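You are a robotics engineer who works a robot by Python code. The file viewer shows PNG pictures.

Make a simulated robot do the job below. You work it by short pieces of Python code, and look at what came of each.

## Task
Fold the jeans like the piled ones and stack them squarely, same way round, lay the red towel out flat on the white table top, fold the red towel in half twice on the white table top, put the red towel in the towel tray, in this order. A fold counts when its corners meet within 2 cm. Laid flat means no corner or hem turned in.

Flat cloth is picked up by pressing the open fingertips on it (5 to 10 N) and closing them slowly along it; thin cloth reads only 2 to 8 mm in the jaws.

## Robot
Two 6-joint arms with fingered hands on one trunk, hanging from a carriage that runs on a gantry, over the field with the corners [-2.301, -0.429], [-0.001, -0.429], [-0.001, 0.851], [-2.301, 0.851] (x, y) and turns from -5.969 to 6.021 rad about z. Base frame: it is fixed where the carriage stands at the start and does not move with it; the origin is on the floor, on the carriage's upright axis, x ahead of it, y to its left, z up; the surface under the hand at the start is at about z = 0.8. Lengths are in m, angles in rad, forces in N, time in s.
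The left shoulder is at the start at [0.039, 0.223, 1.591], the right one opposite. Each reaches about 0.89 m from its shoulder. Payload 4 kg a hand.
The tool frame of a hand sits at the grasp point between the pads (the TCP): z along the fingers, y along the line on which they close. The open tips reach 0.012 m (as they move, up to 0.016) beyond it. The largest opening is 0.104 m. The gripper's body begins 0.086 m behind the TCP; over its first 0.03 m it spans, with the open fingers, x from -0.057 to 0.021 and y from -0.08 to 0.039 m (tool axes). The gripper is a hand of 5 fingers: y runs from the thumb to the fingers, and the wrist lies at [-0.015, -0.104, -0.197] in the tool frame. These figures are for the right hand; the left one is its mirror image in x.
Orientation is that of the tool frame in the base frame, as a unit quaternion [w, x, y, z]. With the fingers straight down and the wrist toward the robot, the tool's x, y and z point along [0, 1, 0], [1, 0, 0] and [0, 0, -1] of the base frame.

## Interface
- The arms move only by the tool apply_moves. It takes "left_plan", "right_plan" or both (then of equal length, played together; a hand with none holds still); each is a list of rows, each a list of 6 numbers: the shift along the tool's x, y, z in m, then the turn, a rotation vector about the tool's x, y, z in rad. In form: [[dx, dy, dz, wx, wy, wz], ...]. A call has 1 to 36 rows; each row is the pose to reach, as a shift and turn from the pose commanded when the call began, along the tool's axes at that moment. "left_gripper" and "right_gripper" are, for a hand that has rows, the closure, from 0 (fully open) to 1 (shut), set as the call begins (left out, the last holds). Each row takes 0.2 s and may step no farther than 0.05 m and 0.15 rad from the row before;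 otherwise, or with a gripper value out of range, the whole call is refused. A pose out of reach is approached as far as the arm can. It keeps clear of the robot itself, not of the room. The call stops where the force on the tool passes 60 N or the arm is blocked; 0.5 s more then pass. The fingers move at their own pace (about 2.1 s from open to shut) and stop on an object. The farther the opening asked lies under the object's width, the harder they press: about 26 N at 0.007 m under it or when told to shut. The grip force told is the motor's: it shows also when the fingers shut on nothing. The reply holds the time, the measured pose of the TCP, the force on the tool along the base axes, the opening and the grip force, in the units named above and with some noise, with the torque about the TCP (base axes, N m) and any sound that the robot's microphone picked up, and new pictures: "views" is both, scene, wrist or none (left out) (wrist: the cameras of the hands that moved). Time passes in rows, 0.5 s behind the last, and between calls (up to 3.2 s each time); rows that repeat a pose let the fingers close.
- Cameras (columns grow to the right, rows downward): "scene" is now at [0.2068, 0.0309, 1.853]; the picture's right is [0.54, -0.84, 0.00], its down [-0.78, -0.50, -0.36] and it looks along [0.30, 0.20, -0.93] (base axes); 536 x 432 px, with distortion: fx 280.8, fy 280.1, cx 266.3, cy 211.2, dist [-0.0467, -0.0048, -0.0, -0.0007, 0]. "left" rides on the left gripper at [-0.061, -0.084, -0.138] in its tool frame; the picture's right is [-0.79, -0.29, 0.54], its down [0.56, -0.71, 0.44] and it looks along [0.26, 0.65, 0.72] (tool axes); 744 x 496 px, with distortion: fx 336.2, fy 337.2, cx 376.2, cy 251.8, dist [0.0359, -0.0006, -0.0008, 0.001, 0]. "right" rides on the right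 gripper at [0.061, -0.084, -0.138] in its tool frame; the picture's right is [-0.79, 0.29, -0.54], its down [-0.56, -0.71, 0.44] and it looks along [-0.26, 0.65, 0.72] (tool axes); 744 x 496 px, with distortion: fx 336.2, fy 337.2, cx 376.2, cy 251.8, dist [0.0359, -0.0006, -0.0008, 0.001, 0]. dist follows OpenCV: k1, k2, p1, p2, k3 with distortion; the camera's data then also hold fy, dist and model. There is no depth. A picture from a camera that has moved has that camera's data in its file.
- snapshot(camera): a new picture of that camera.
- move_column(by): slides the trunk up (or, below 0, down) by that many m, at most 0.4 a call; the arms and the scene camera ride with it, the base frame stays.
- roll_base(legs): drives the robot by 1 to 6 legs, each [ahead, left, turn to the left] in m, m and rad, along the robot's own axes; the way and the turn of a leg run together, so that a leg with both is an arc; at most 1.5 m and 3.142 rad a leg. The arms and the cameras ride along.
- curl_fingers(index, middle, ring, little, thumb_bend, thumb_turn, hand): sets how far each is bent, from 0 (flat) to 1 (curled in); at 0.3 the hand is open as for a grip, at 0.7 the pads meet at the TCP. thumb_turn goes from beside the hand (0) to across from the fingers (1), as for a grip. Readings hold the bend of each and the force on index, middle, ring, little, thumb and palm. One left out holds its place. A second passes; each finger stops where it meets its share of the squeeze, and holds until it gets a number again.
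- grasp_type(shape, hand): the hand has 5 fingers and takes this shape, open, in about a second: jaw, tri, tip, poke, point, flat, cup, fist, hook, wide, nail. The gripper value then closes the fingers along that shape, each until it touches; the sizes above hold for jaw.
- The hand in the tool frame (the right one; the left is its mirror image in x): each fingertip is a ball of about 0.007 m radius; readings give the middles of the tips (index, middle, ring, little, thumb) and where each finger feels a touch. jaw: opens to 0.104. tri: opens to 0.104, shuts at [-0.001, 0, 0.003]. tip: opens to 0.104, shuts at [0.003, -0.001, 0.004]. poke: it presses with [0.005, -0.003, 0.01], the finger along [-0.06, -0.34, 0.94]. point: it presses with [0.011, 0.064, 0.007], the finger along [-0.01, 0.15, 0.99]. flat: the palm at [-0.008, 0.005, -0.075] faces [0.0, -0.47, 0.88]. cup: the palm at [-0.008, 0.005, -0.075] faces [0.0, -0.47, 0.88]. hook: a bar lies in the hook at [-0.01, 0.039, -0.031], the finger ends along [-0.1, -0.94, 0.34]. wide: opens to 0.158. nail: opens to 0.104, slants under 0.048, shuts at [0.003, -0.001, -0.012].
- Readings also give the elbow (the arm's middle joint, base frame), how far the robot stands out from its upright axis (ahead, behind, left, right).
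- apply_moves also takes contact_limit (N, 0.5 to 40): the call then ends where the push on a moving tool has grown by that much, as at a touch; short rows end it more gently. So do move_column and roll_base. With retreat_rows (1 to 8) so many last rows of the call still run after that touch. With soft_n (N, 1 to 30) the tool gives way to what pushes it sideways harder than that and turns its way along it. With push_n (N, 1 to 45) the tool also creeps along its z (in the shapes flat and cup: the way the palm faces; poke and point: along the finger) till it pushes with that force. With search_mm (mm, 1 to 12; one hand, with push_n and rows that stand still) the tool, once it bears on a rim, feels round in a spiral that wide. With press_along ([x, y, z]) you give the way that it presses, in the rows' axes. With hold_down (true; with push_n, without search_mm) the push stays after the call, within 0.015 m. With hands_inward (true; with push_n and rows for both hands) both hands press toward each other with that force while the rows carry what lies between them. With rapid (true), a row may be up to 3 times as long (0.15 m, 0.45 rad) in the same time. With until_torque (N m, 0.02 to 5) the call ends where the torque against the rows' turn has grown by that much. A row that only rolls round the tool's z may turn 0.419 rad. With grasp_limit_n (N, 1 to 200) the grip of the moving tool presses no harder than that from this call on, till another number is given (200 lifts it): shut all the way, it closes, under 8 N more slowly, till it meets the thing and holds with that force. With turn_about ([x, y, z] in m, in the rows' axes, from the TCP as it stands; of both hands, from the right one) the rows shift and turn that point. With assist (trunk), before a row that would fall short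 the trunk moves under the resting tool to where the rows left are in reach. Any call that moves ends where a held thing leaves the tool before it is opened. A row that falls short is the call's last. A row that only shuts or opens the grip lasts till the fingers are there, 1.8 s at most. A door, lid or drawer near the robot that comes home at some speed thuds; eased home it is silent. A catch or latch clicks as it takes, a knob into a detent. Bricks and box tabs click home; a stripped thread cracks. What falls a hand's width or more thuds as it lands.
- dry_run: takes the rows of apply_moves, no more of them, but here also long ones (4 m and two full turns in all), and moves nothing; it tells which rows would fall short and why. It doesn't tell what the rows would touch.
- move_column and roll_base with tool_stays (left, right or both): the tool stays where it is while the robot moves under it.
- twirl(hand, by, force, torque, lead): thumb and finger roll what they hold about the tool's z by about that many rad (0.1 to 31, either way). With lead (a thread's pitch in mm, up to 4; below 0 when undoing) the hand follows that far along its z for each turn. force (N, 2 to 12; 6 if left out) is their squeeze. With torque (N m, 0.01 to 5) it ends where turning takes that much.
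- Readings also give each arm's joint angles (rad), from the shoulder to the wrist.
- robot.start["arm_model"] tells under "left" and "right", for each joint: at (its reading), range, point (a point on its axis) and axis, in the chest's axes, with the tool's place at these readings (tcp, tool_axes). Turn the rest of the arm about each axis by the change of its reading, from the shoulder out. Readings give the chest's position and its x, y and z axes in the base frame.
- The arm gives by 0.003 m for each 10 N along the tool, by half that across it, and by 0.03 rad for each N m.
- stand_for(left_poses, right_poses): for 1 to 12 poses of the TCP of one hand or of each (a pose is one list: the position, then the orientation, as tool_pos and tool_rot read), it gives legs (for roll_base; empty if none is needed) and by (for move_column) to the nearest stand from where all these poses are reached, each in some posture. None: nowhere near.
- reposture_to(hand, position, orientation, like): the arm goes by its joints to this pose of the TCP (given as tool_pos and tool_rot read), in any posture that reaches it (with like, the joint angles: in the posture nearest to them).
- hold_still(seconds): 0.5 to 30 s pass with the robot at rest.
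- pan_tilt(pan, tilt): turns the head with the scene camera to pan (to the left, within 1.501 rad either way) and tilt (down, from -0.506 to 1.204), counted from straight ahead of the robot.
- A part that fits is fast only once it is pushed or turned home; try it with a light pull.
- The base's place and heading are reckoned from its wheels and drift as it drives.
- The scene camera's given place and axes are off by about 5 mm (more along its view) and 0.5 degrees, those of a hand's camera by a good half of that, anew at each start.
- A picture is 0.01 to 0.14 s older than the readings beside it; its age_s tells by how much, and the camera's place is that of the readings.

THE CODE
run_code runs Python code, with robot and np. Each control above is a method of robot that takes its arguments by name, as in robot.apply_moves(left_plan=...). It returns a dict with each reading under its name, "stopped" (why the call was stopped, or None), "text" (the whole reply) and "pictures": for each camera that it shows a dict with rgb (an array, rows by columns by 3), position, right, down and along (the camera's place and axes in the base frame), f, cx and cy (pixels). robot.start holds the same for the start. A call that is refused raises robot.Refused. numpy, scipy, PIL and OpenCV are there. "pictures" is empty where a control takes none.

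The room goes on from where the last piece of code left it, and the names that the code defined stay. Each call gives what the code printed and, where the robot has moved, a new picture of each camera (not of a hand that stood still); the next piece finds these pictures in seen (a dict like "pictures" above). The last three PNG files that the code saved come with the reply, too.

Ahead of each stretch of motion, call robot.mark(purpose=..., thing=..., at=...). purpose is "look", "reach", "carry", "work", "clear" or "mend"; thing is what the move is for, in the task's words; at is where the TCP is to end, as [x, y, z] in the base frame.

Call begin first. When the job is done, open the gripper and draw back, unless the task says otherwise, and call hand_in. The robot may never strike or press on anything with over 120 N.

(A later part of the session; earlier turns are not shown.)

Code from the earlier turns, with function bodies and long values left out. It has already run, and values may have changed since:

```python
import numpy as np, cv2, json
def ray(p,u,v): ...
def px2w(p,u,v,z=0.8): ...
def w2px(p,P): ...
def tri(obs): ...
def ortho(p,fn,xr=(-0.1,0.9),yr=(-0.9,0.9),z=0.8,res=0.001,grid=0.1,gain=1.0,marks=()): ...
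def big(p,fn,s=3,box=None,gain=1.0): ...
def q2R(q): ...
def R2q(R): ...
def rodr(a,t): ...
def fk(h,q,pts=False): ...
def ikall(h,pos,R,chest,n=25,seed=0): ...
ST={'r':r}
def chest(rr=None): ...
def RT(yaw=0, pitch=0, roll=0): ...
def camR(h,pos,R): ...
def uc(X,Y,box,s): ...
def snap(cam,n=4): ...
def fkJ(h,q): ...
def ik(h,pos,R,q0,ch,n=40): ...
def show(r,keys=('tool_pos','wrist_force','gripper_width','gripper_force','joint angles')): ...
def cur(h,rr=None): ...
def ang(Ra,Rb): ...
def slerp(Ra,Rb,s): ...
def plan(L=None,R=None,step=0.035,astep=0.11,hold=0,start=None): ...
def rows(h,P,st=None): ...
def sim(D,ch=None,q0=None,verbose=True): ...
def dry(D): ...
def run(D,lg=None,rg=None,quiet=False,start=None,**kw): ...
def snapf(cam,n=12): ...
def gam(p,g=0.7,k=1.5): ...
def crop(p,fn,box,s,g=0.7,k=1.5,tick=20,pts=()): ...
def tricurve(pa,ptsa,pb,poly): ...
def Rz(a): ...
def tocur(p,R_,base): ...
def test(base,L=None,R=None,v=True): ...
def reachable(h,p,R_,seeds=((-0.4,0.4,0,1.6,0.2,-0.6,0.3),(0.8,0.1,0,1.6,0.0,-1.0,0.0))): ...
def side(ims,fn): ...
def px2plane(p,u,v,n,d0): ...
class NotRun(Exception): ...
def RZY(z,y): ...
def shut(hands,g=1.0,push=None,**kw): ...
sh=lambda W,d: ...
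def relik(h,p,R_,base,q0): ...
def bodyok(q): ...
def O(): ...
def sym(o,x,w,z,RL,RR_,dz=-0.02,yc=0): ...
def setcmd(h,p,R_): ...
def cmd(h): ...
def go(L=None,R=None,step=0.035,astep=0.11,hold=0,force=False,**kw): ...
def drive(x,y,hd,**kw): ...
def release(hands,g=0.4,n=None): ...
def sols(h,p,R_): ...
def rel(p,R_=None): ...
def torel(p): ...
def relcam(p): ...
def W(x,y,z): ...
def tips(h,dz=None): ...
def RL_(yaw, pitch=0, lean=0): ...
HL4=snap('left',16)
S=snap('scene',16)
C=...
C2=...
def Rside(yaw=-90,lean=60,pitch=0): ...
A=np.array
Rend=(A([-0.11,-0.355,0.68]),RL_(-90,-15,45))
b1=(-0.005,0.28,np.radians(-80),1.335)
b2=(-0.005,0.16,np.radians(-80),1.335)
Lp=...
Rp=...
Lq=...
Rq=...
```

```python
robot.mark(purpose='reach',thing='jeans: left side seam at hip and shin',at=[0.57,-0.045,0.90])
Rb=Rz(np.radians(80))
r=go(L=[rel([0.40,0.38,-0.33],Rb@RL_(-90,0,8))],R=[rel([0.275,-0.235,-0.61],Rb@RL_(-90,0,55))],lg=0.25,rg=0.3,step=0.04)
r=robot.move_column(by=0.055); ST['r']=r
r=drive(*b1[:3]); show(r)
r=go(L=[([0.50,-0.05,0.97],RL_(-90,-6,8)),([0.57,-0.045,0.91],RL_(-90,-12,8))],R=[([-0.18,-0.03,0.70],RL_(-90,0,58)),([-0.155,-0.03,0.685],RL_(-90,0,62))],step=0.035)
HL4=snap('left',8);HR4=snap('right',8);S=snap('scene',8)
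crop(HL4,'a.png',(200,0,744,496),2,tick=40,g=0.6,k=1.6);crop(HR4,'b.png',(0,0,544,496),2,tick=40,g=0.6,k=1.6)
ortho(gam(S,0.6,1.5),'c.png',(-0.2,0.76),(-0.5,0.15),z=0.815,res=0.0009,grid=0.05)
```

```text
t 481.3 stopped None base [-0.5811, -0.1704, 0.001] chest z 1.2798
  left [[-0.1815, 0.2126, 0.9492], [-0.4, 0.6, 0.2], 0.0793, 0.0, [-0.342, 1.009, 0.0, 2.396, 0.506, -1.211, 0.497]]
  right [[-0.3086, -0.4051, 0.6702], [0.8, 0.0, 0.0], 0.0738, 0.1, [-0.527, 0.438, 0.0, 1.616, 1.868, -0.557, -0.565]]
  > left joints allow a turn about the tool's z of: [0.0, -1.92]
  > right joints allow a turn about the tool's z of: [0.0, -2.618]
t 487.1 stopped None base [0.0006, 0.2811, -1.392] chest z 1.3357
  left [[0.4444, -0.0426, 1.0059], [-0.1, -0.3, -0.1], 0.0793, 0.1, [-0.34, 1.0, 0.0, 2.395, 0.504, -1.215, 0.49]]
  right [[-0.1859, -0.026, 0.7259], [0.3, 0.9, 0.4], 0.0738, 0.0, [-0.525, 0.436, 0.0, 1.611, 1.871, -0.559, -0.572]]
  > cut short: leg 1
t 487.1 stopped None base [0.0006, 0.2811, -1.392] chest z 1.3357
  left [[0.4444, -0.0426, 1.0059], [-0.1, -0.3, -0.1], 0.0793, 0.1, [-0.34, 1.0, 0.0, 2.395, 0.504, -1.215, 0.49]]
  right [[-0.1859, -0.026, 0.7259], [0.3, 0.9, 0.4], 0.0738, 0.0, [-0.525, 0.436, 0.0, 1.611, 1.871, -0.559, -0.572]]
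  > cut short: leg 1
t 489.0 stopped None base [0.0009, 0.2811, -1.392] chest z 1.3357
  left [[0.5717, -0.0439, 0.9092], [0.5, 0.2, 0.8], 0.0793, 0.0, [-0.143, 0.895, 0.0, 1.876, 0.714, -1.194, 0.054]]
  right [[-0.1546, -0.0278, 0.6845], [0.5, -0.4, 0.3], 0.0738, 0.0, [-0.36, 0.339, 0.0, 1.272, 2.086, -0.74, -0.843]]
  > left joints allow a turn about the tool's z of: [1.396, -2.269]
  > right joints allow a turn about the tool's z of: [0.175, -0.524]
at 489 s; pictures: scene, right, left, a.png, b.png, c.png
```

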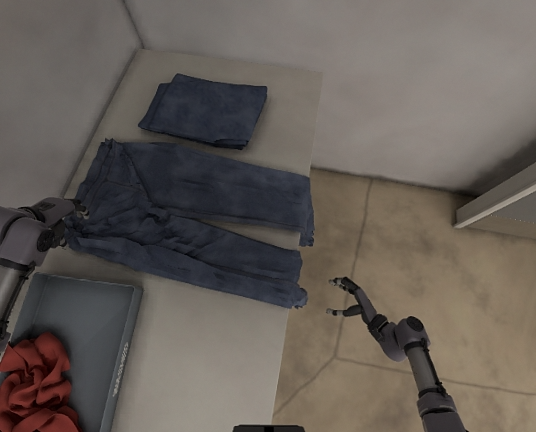

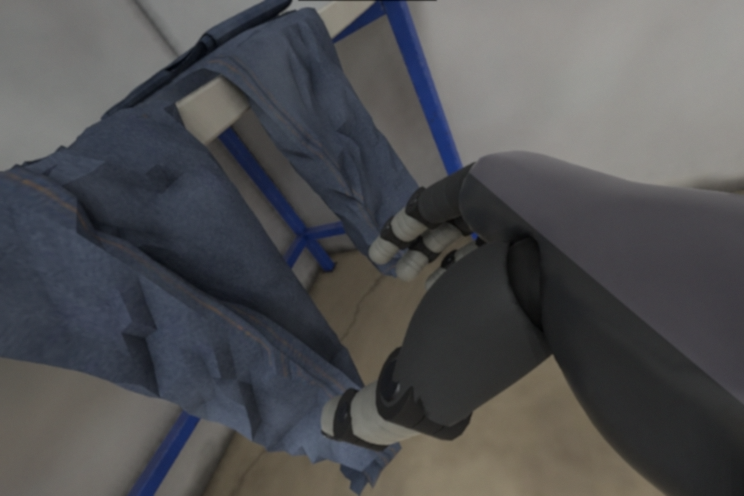

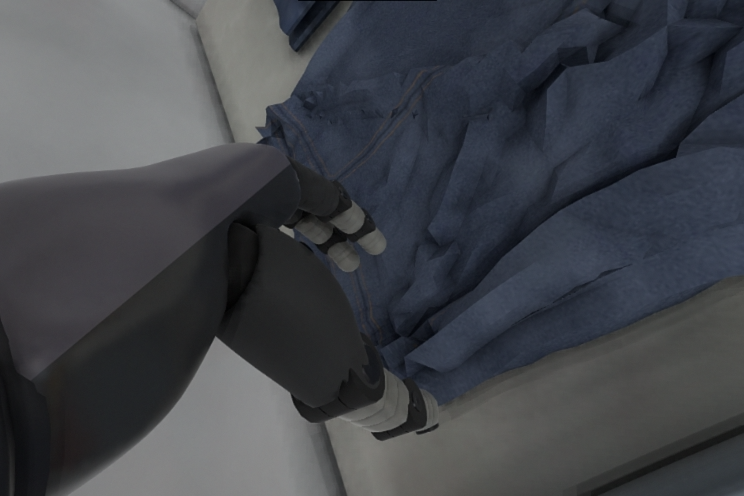

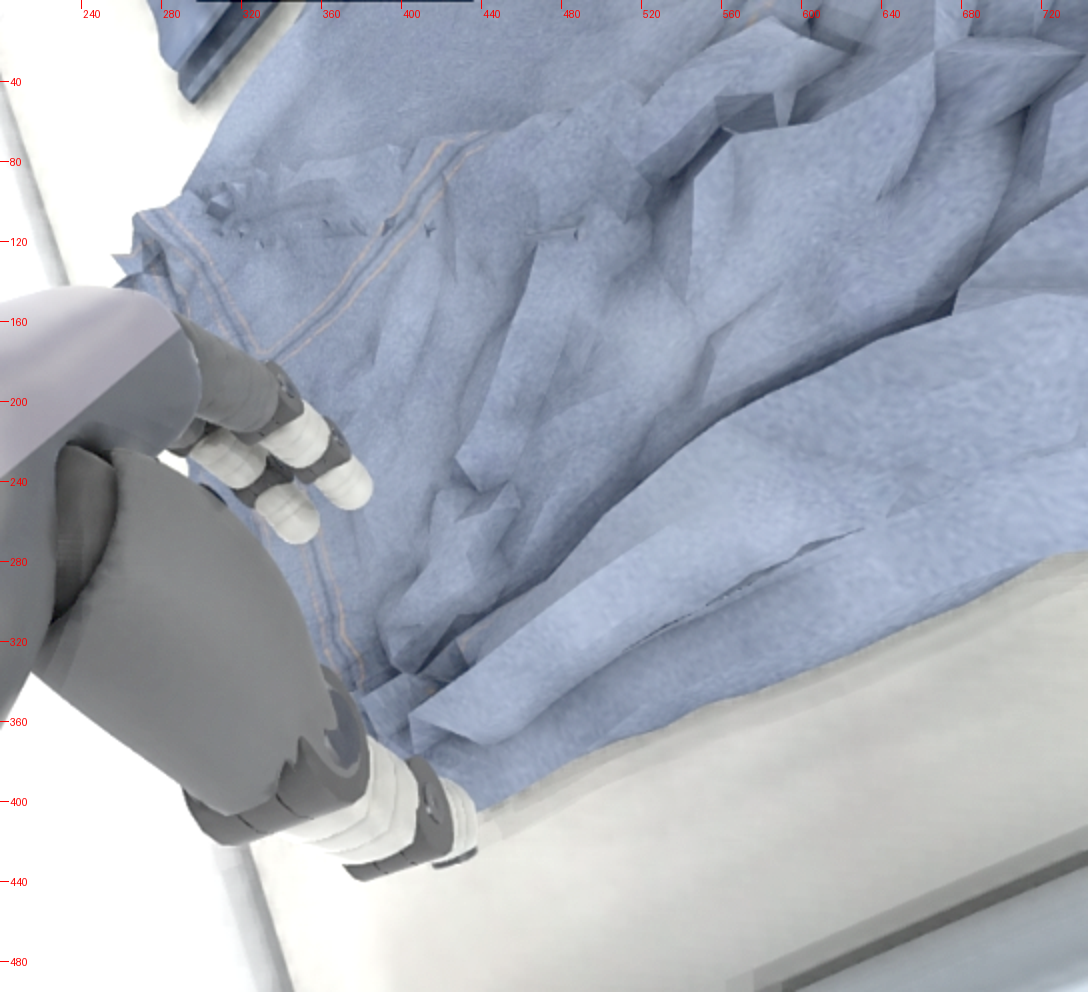

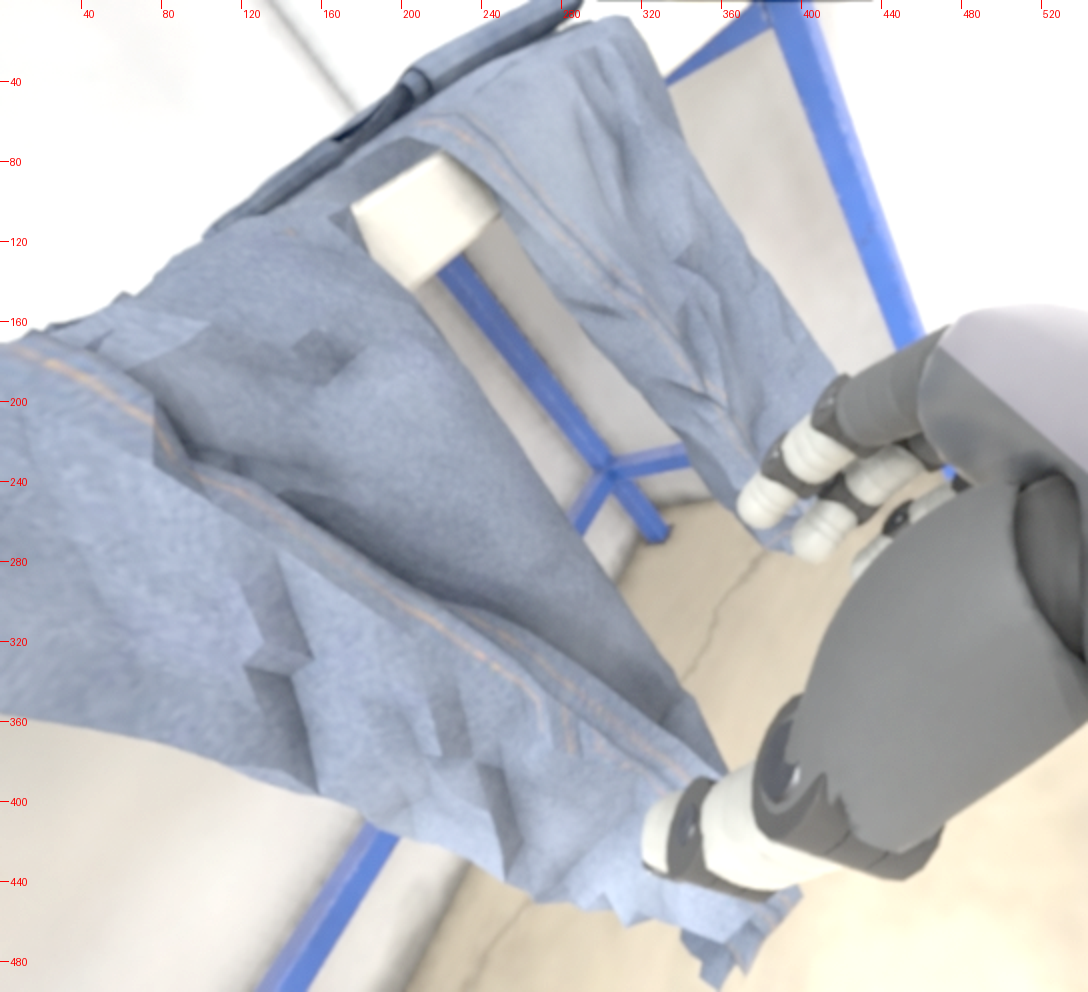

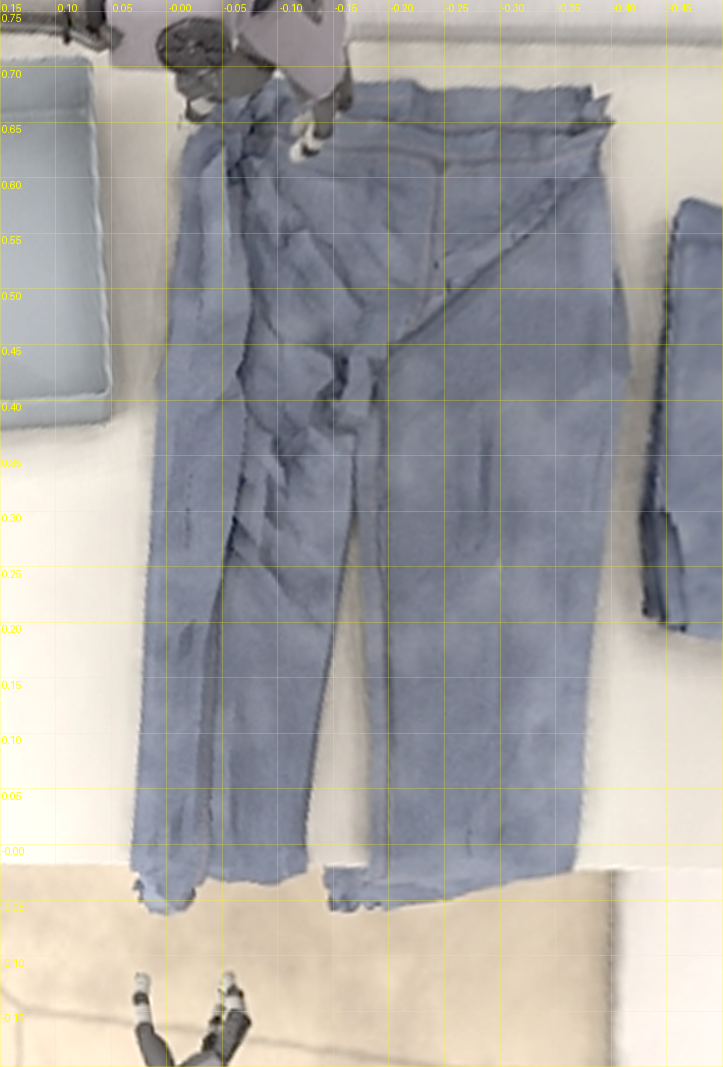

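```python
crop(HR4,'a.png',(0,130,480,496),2.4,tick=20,g=0.6,k=1.6,pts=[c[:3] for c in C]+[[-0.052,-0.03,0.64]])
ortho(gam(HL4,0.6,1.7),'b.png',(0.40,0.70),(-0.2,0.06),z=0.825,res=0.0003,grid=0.02)
crop(S,'c.png',(55,200,185,285),9,tick=10,g=0.6,k=1.7)
for o in [[(HL4,676,155),(S,143,250)],[(HL4,405,356),(S,76,236)],[(HL4,560,212),(S,112,241)]]:
    X,e=tri(o); print([x[1:] for x in o],X.round(3),np.round(e,4))
```

```text
[(676, 155), (143, 250)] [ 0.413 -0.052  0.821] [0.003 0.003]
[(405, 356), (76, 236)] [ 0.613 -0.046  0.832] [0.006 0.006]
[(560, 212), (112, 241)] [ 0.476 -0.048  0.877] [0.001 0.001]
at 489 s; pictures: a.png, b.png, c.png
```

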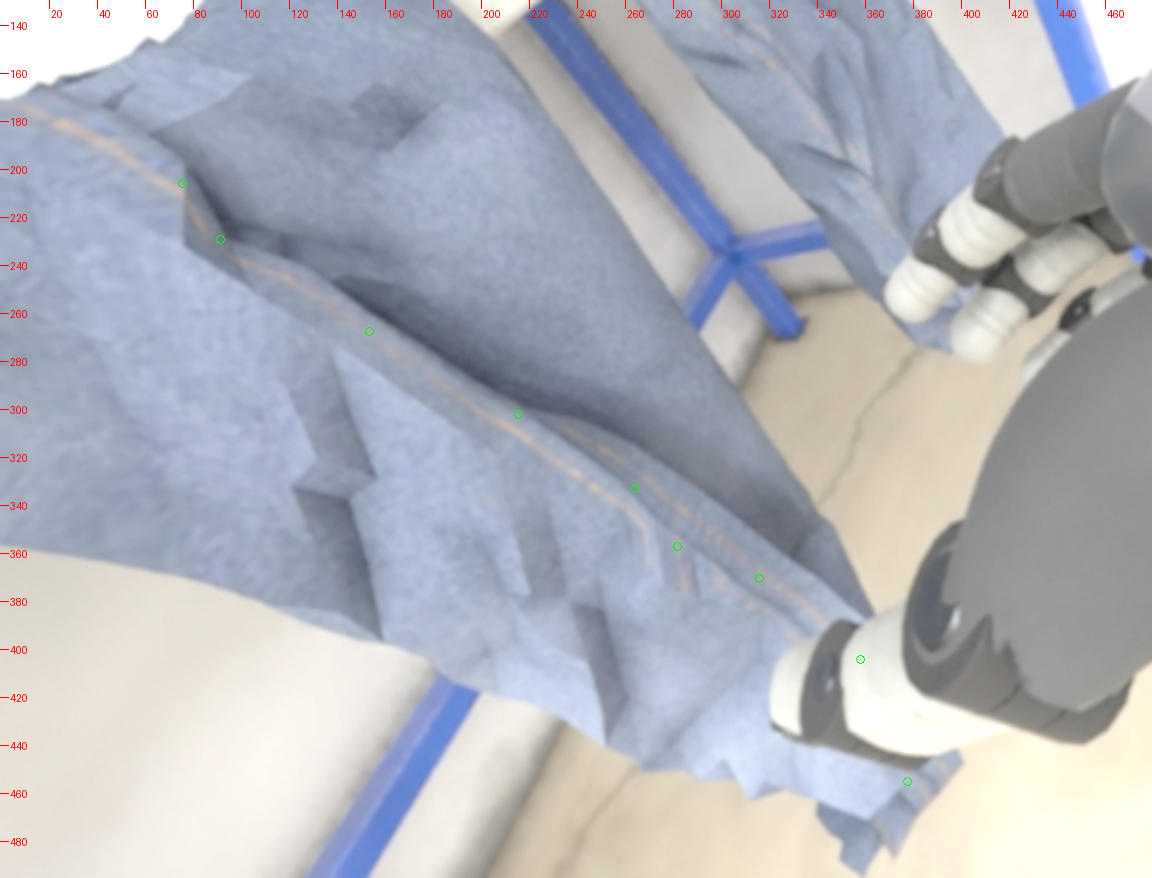

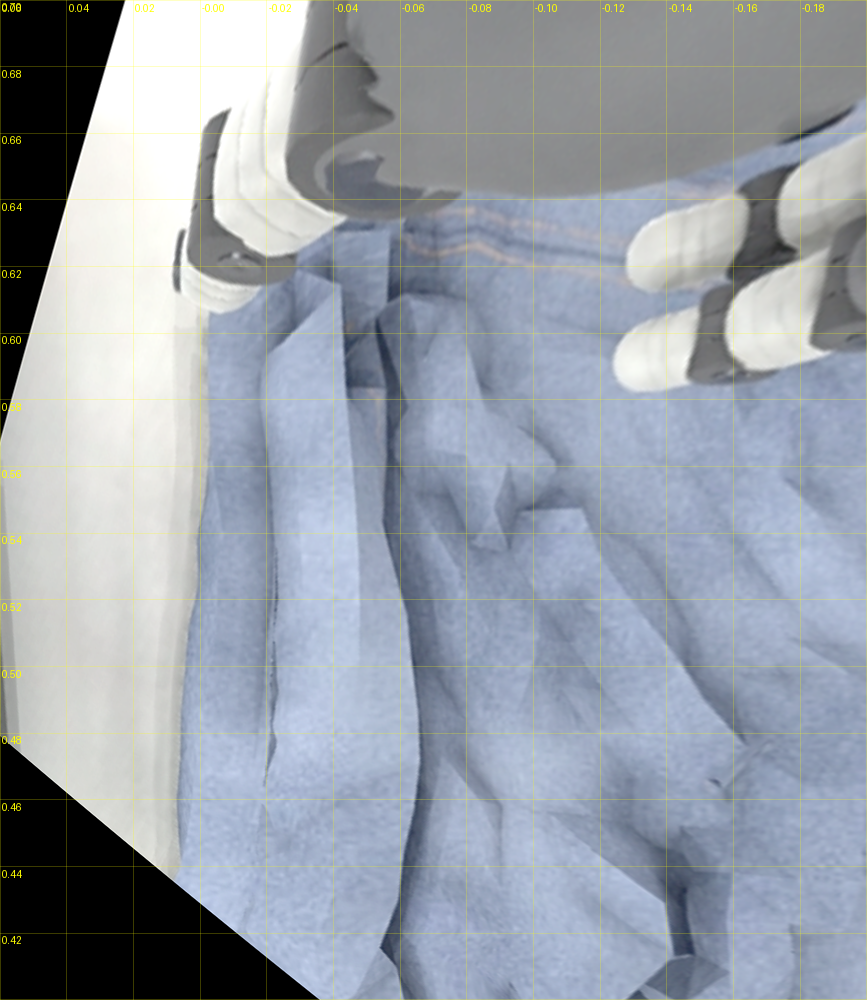

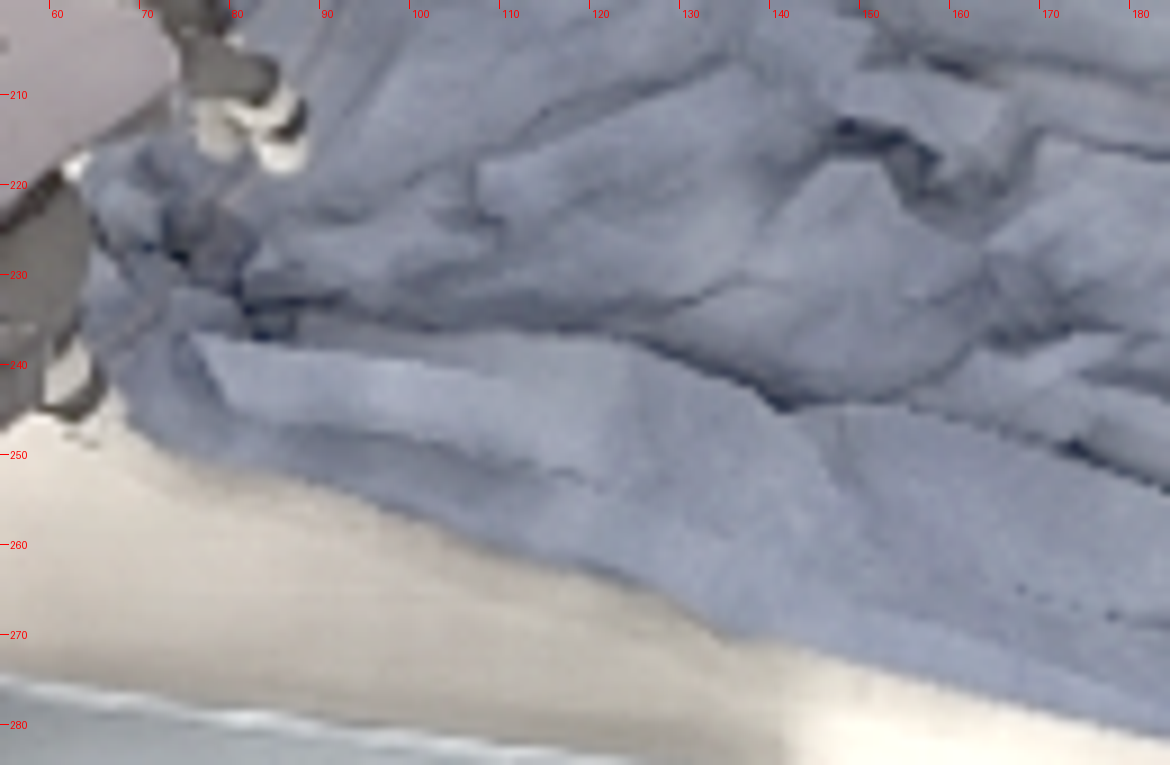

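```python
RLg=RL_(-90,-3,5); RRg=RL_(-90,0,62)
robot.mark(purpose='reach',thing='jeans: left side seam at hip and shin',at=[0.55,-0.05,0.819])
r=go(L=[([0.55,-0.05,0.87],RLg),([0.55,-0.05,0.832],RLg)],R=[([-0.10,-0.026,0.66],RRg),([-0.055,-0.026,0.643],RRg)],lg=0.36,step=0.022,quiet=True)
r=go(L=[([0.55,-0.05,0.819],RLg)],R=[([-0.044,-0.026,0.64],RRg)],step=0.004,contact_limit=5)
HLa=snap('left',4);HRa=snap('right',4)
r=shut(['left','right']); r=robot.hold_still(seconds=0.5); ST['r']=r; show(r); print(r['left_bend'],r['right_bend'])
HL4=snap('left',6);HR4=snap('right',6)
side([crop(HLa,None,(280,140,620,496),2.1,tick=20,g=0.6,k=1.6),crop(HL4,None,(280,140,620,496),2.1,tick=20,g=0.6,k=1.6)],'a.png')
side([crop(HRa,None,(160,140,500,496),2.1,tick=20,g=0.6,k=1.6),crop(HR4,None,(160,140,500,496),2.1,tick=20,g=0.6,k=1.6)],'b.png')
```

```text
t 491.8 stopped None base [0.0009, 0.2811, -1.392] chest z 1.3357
  left [[0.5516, -0.0489, 0.8201], [0.5, 0.1, -0.8], 0.068, 0.0, [-0.192, 0.7, 0.0, 1.705, 0.656, -0.89, -0.112]]
  right [[-0.0448, -0.0238, 0.6392], [-0.2, 0.4, 0.2], 0.0738, 0.0, [-0.222, 0.099, 0.0, 1.047, 1.977, -0.719, -1.007]]
  > left joints allow a turn about the tool's z of: [2.443, -3.316]
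  > right joints allow a turn about the tool's z of: [0.175, -0.349]
t 495.2 stopped None base [0.0009, 0.2811, -1.392] chest z 1.3357
  left [[0.5515, -0.049, 0.8197], [-1.4, 1.6, 3.5], 0.0002, 26.2, [-0.19, 0.702, 0.0, 1.707, 0.658, -0.892, -0.112]]
  right [[-0.0448, -0.0236, 0.6393], [-0.4, -0.2, 0.8], 0.0002, 26.3, [-0.222, 0.099, 0.0, 1.047, 1.976, -0.719, -1.007]]
[0.7, 0.71, 0.72, 0.72, 0.7, 1.0] [0.69, 0.71, 0.72, 0.72, 0.7, 1.0]
at 496 s; pictures: scene, right, left, a.png, b.png
```

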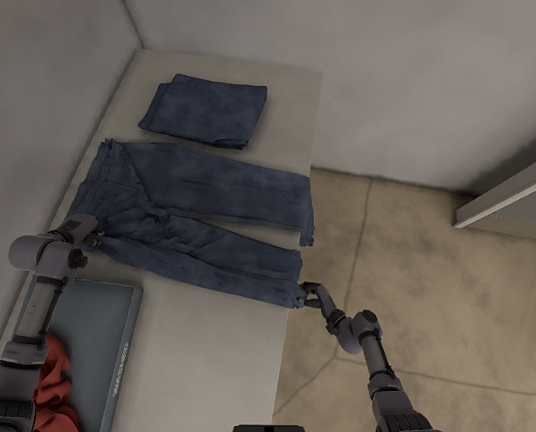

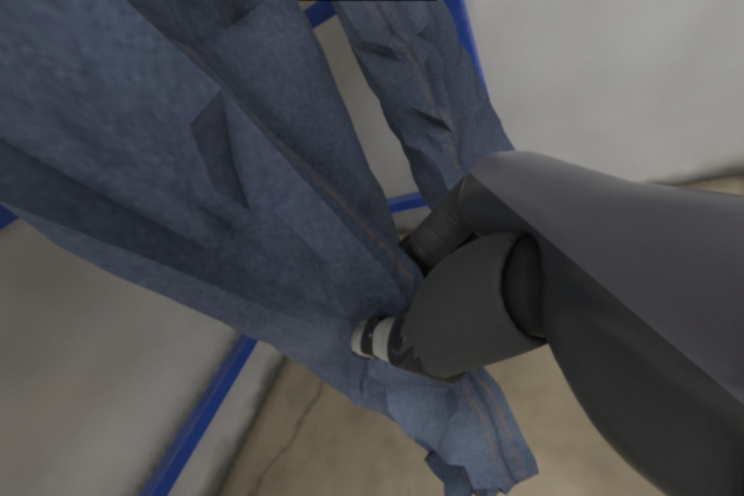

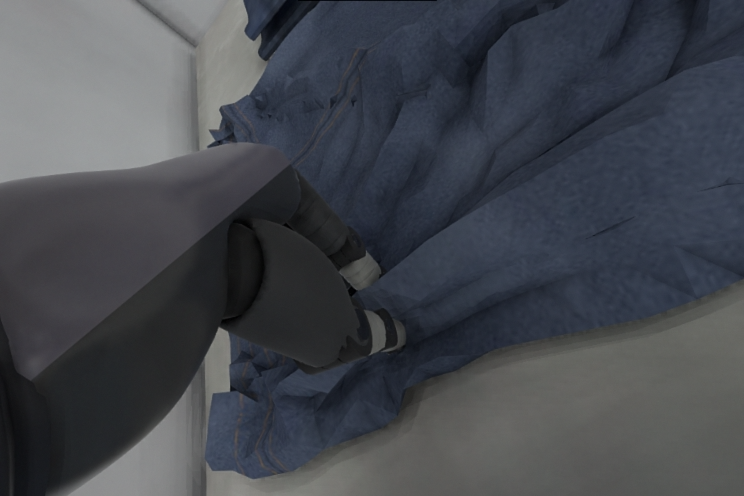

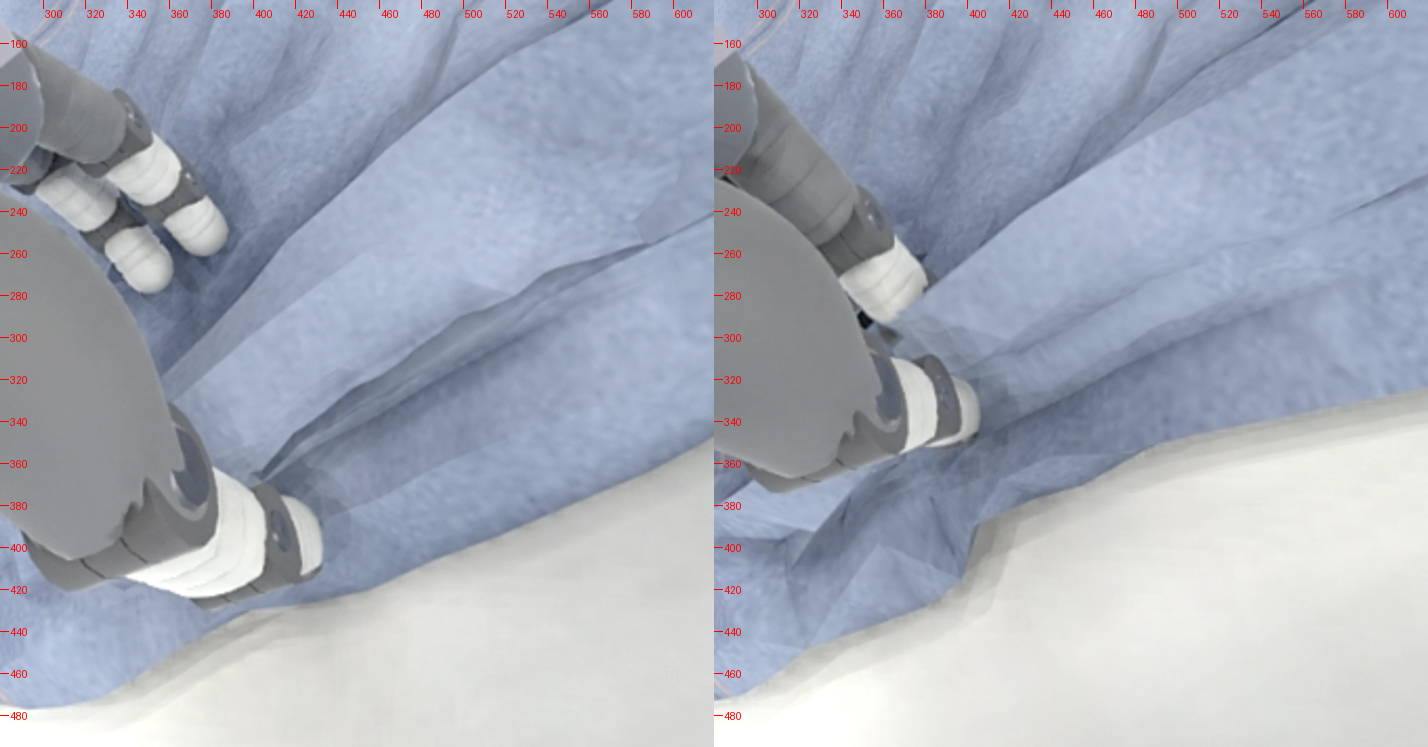

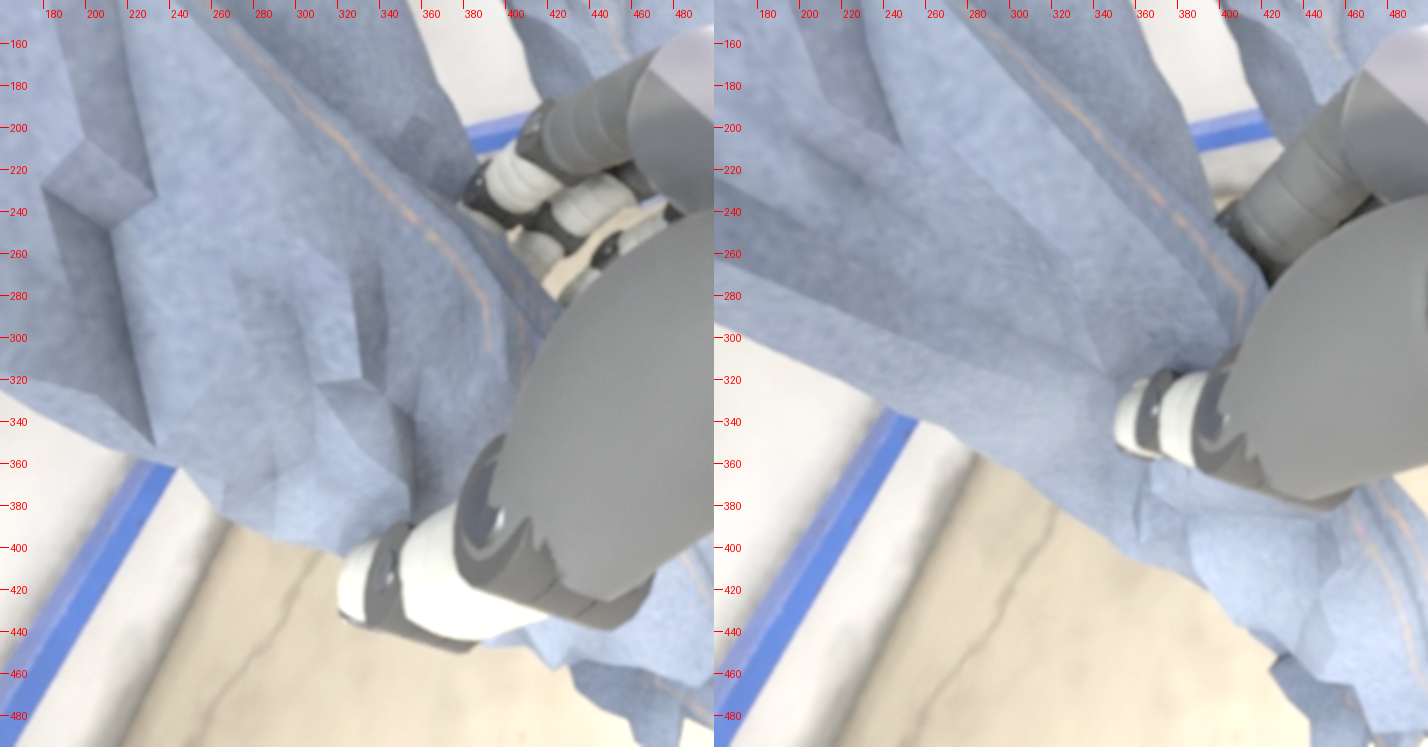

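```python
robot.mark(purpose='work',thing='jeans: fold left leg onto right leg',at=[0.55,-0.385,0.85])
r=go(L=[([0.55,-0.05,0.85],RLg),([0.55,-0.065,0.905],RL_(-90,0,8))],R=[([-0.12,-0.03,0.69],RL_(-90,0,55)),([-0.18,-0.05,0.80],RL_(-90,0,42))],step=0.025)
HL4=snap('left',6);HR4=snap('right',6);S=snap('scene',6)
crop(HL4,'a.png',(200,0,744,496),2,tick=40,g=0.6,k=1.6);crop(S,'c.png',(30,110,400,340),3.5,tick=20,g=0.6,k=1.5)
```

```text
t 497.9 stopped None base [0.0009, 0.2811, -1.392] chest z 1.3356
  left [[0.5508, -0.0634, 0.9057], [-2.3, 0.5, -0.9], 0.0002, 26.3, [-0.253, 0.888, 0.0, 1.925, 0.632, -0.925, 0.117]]
  right [[-0.1801, -0.0487, 0.8001], [2.2, 0.0, -1.2], 0.0002, 26.4, [-0.642, 0.36, 0.0, 2.044, 0.892, -0.565, 0.225]]
  > left joints allow a turn about the tool's z of: [1.571, -2.269]
  > right joints allow a turn about the tool's z of: [1.92, -2.793]
at 498 s; pictures: scene, right, left, a.png, c.png
```

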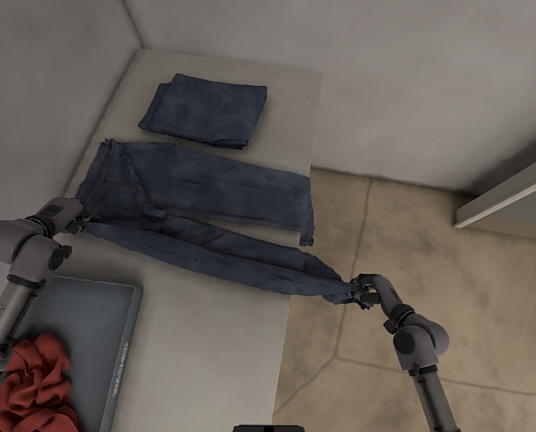

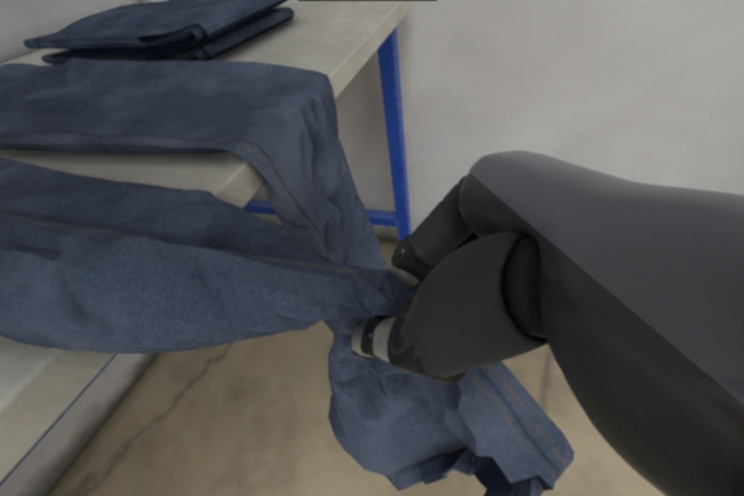

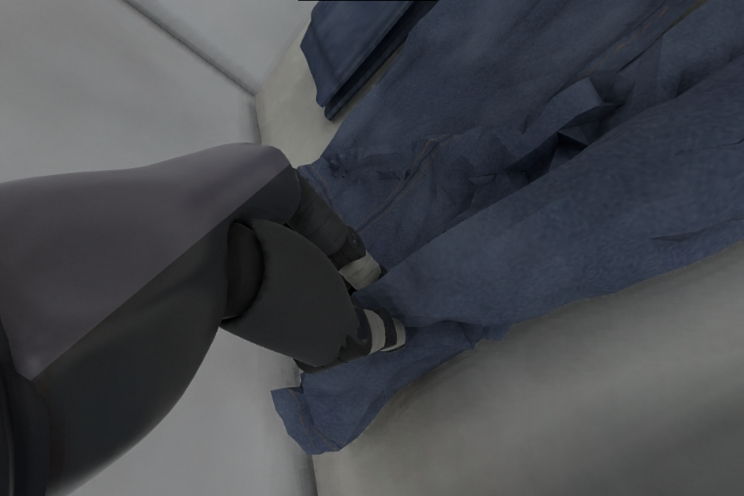

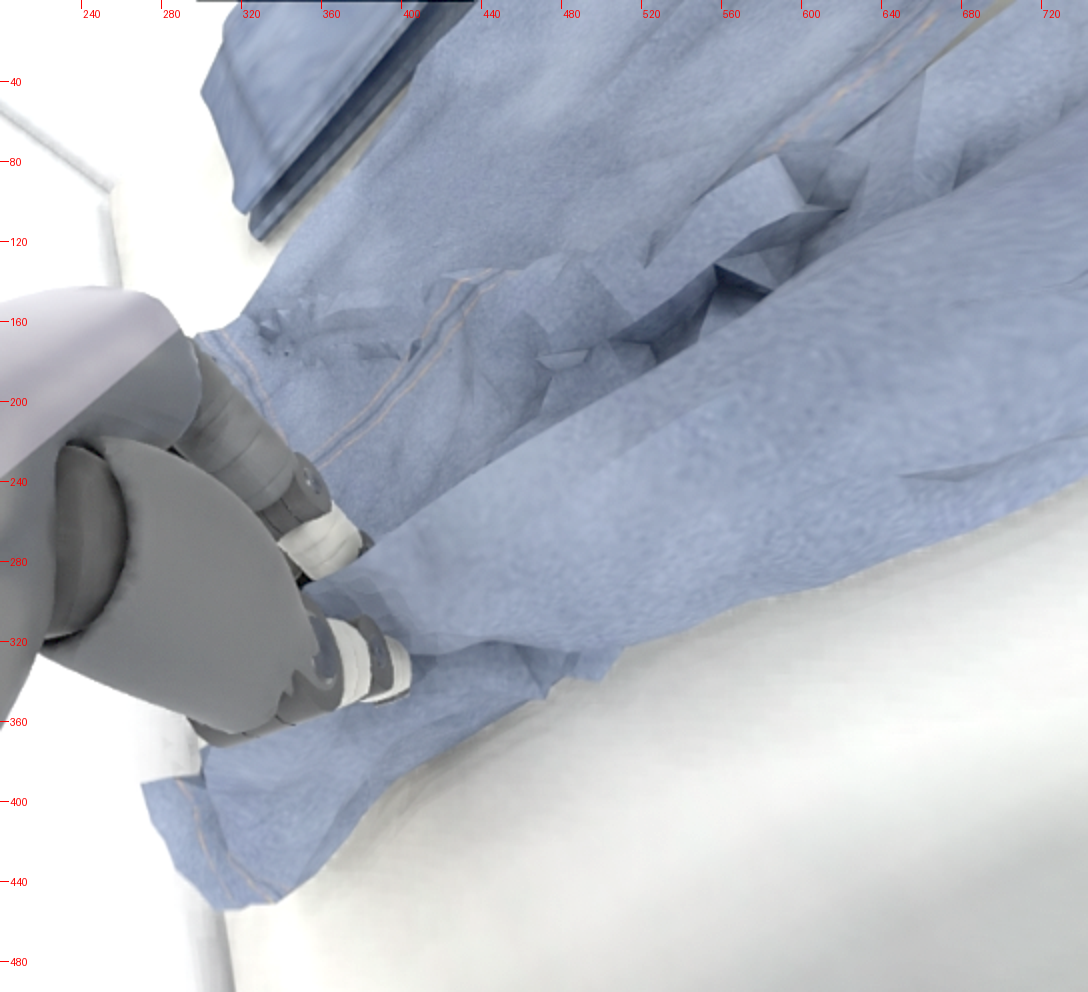

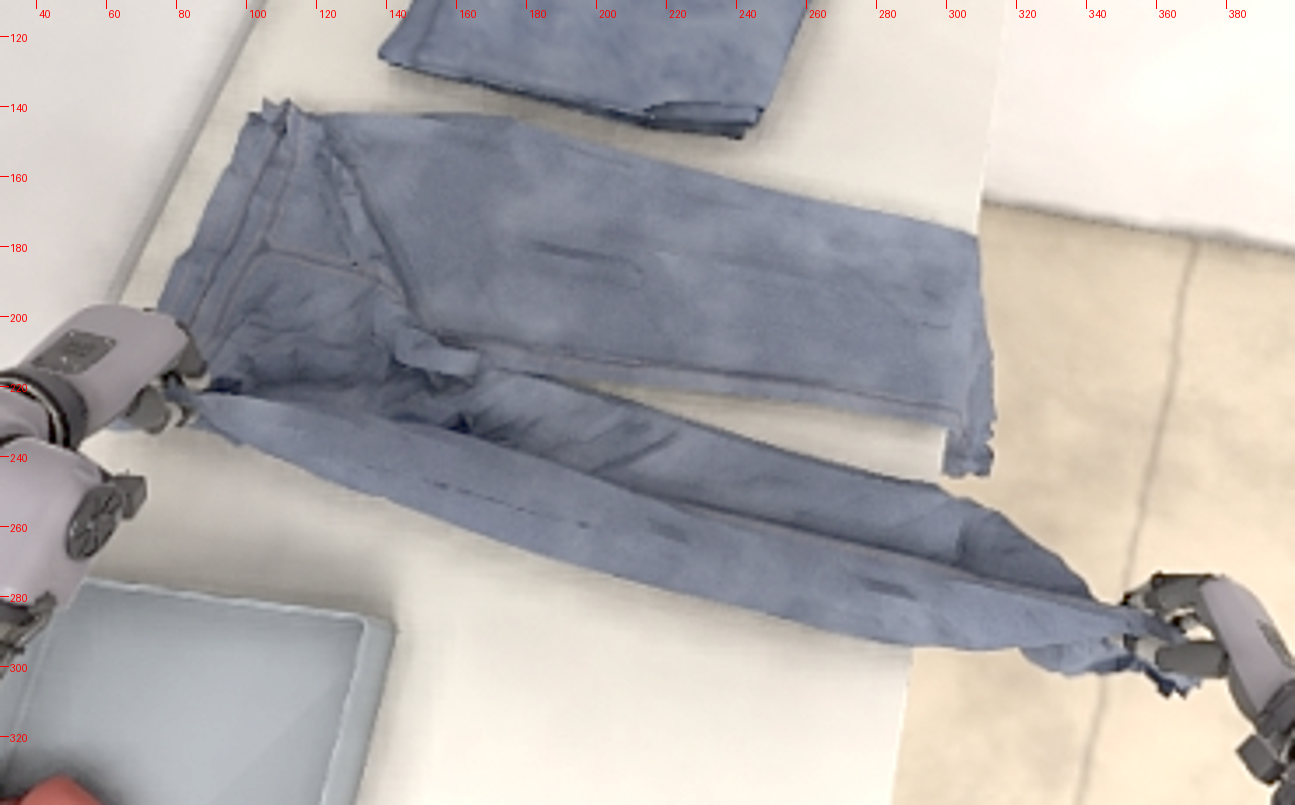

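```python
r=go(L=[([0.55,-0.09,0.96],RL_(-90,0,10)),([0.55,-0.15,0.992],RL_(-90,0,10))],R=[([-0.182,-0.09,0.93],RL_(-90,0,28)),([-0.183,-0.15,1.0],RL_(-90,0,20))],step=0.025)
HL4=snap('left',6);HR4=snap('right',6);S=snap('scene',6)
crop(HL4,'a.png',(200,0,744,496),2,tick=40,g=0.6,k=1.6);crop(HR4,'b.png',(0,0,600,496),2,tick=40,g=0.6,k=1.6);crop(S,'c.png',(30,90,420,320),3.3,tick=20,g=0.6,k=1.5)
```

```text
t 501.6 stopped None base [0.0009, 0.2811, -1.392] chest z 1.3357
  left [[0.5485, -0.1491, 0.9922], [-2.1, 0.5, -1.7], 0.0002, 25.3, [0.183, 0.688, 0.0, 1.861, 0.585, -1.333, -0.058]]
  right [[-0.1843, -0.1476, 0.9996], [2.5, -0.3, -2.4], 0.0002, 26.5, [-0.188, 0.304, 0.0, 2.48, 0.353, -1.522, 0.593]]
  > left joints allow a turn about the tool's z of: [1.396, -2.269]
  > right joints allow a turn about the tool's z of: [0.698, -2.269]
at 502 s; pictures: scene, right, left, a.png, b.png, c.png
```

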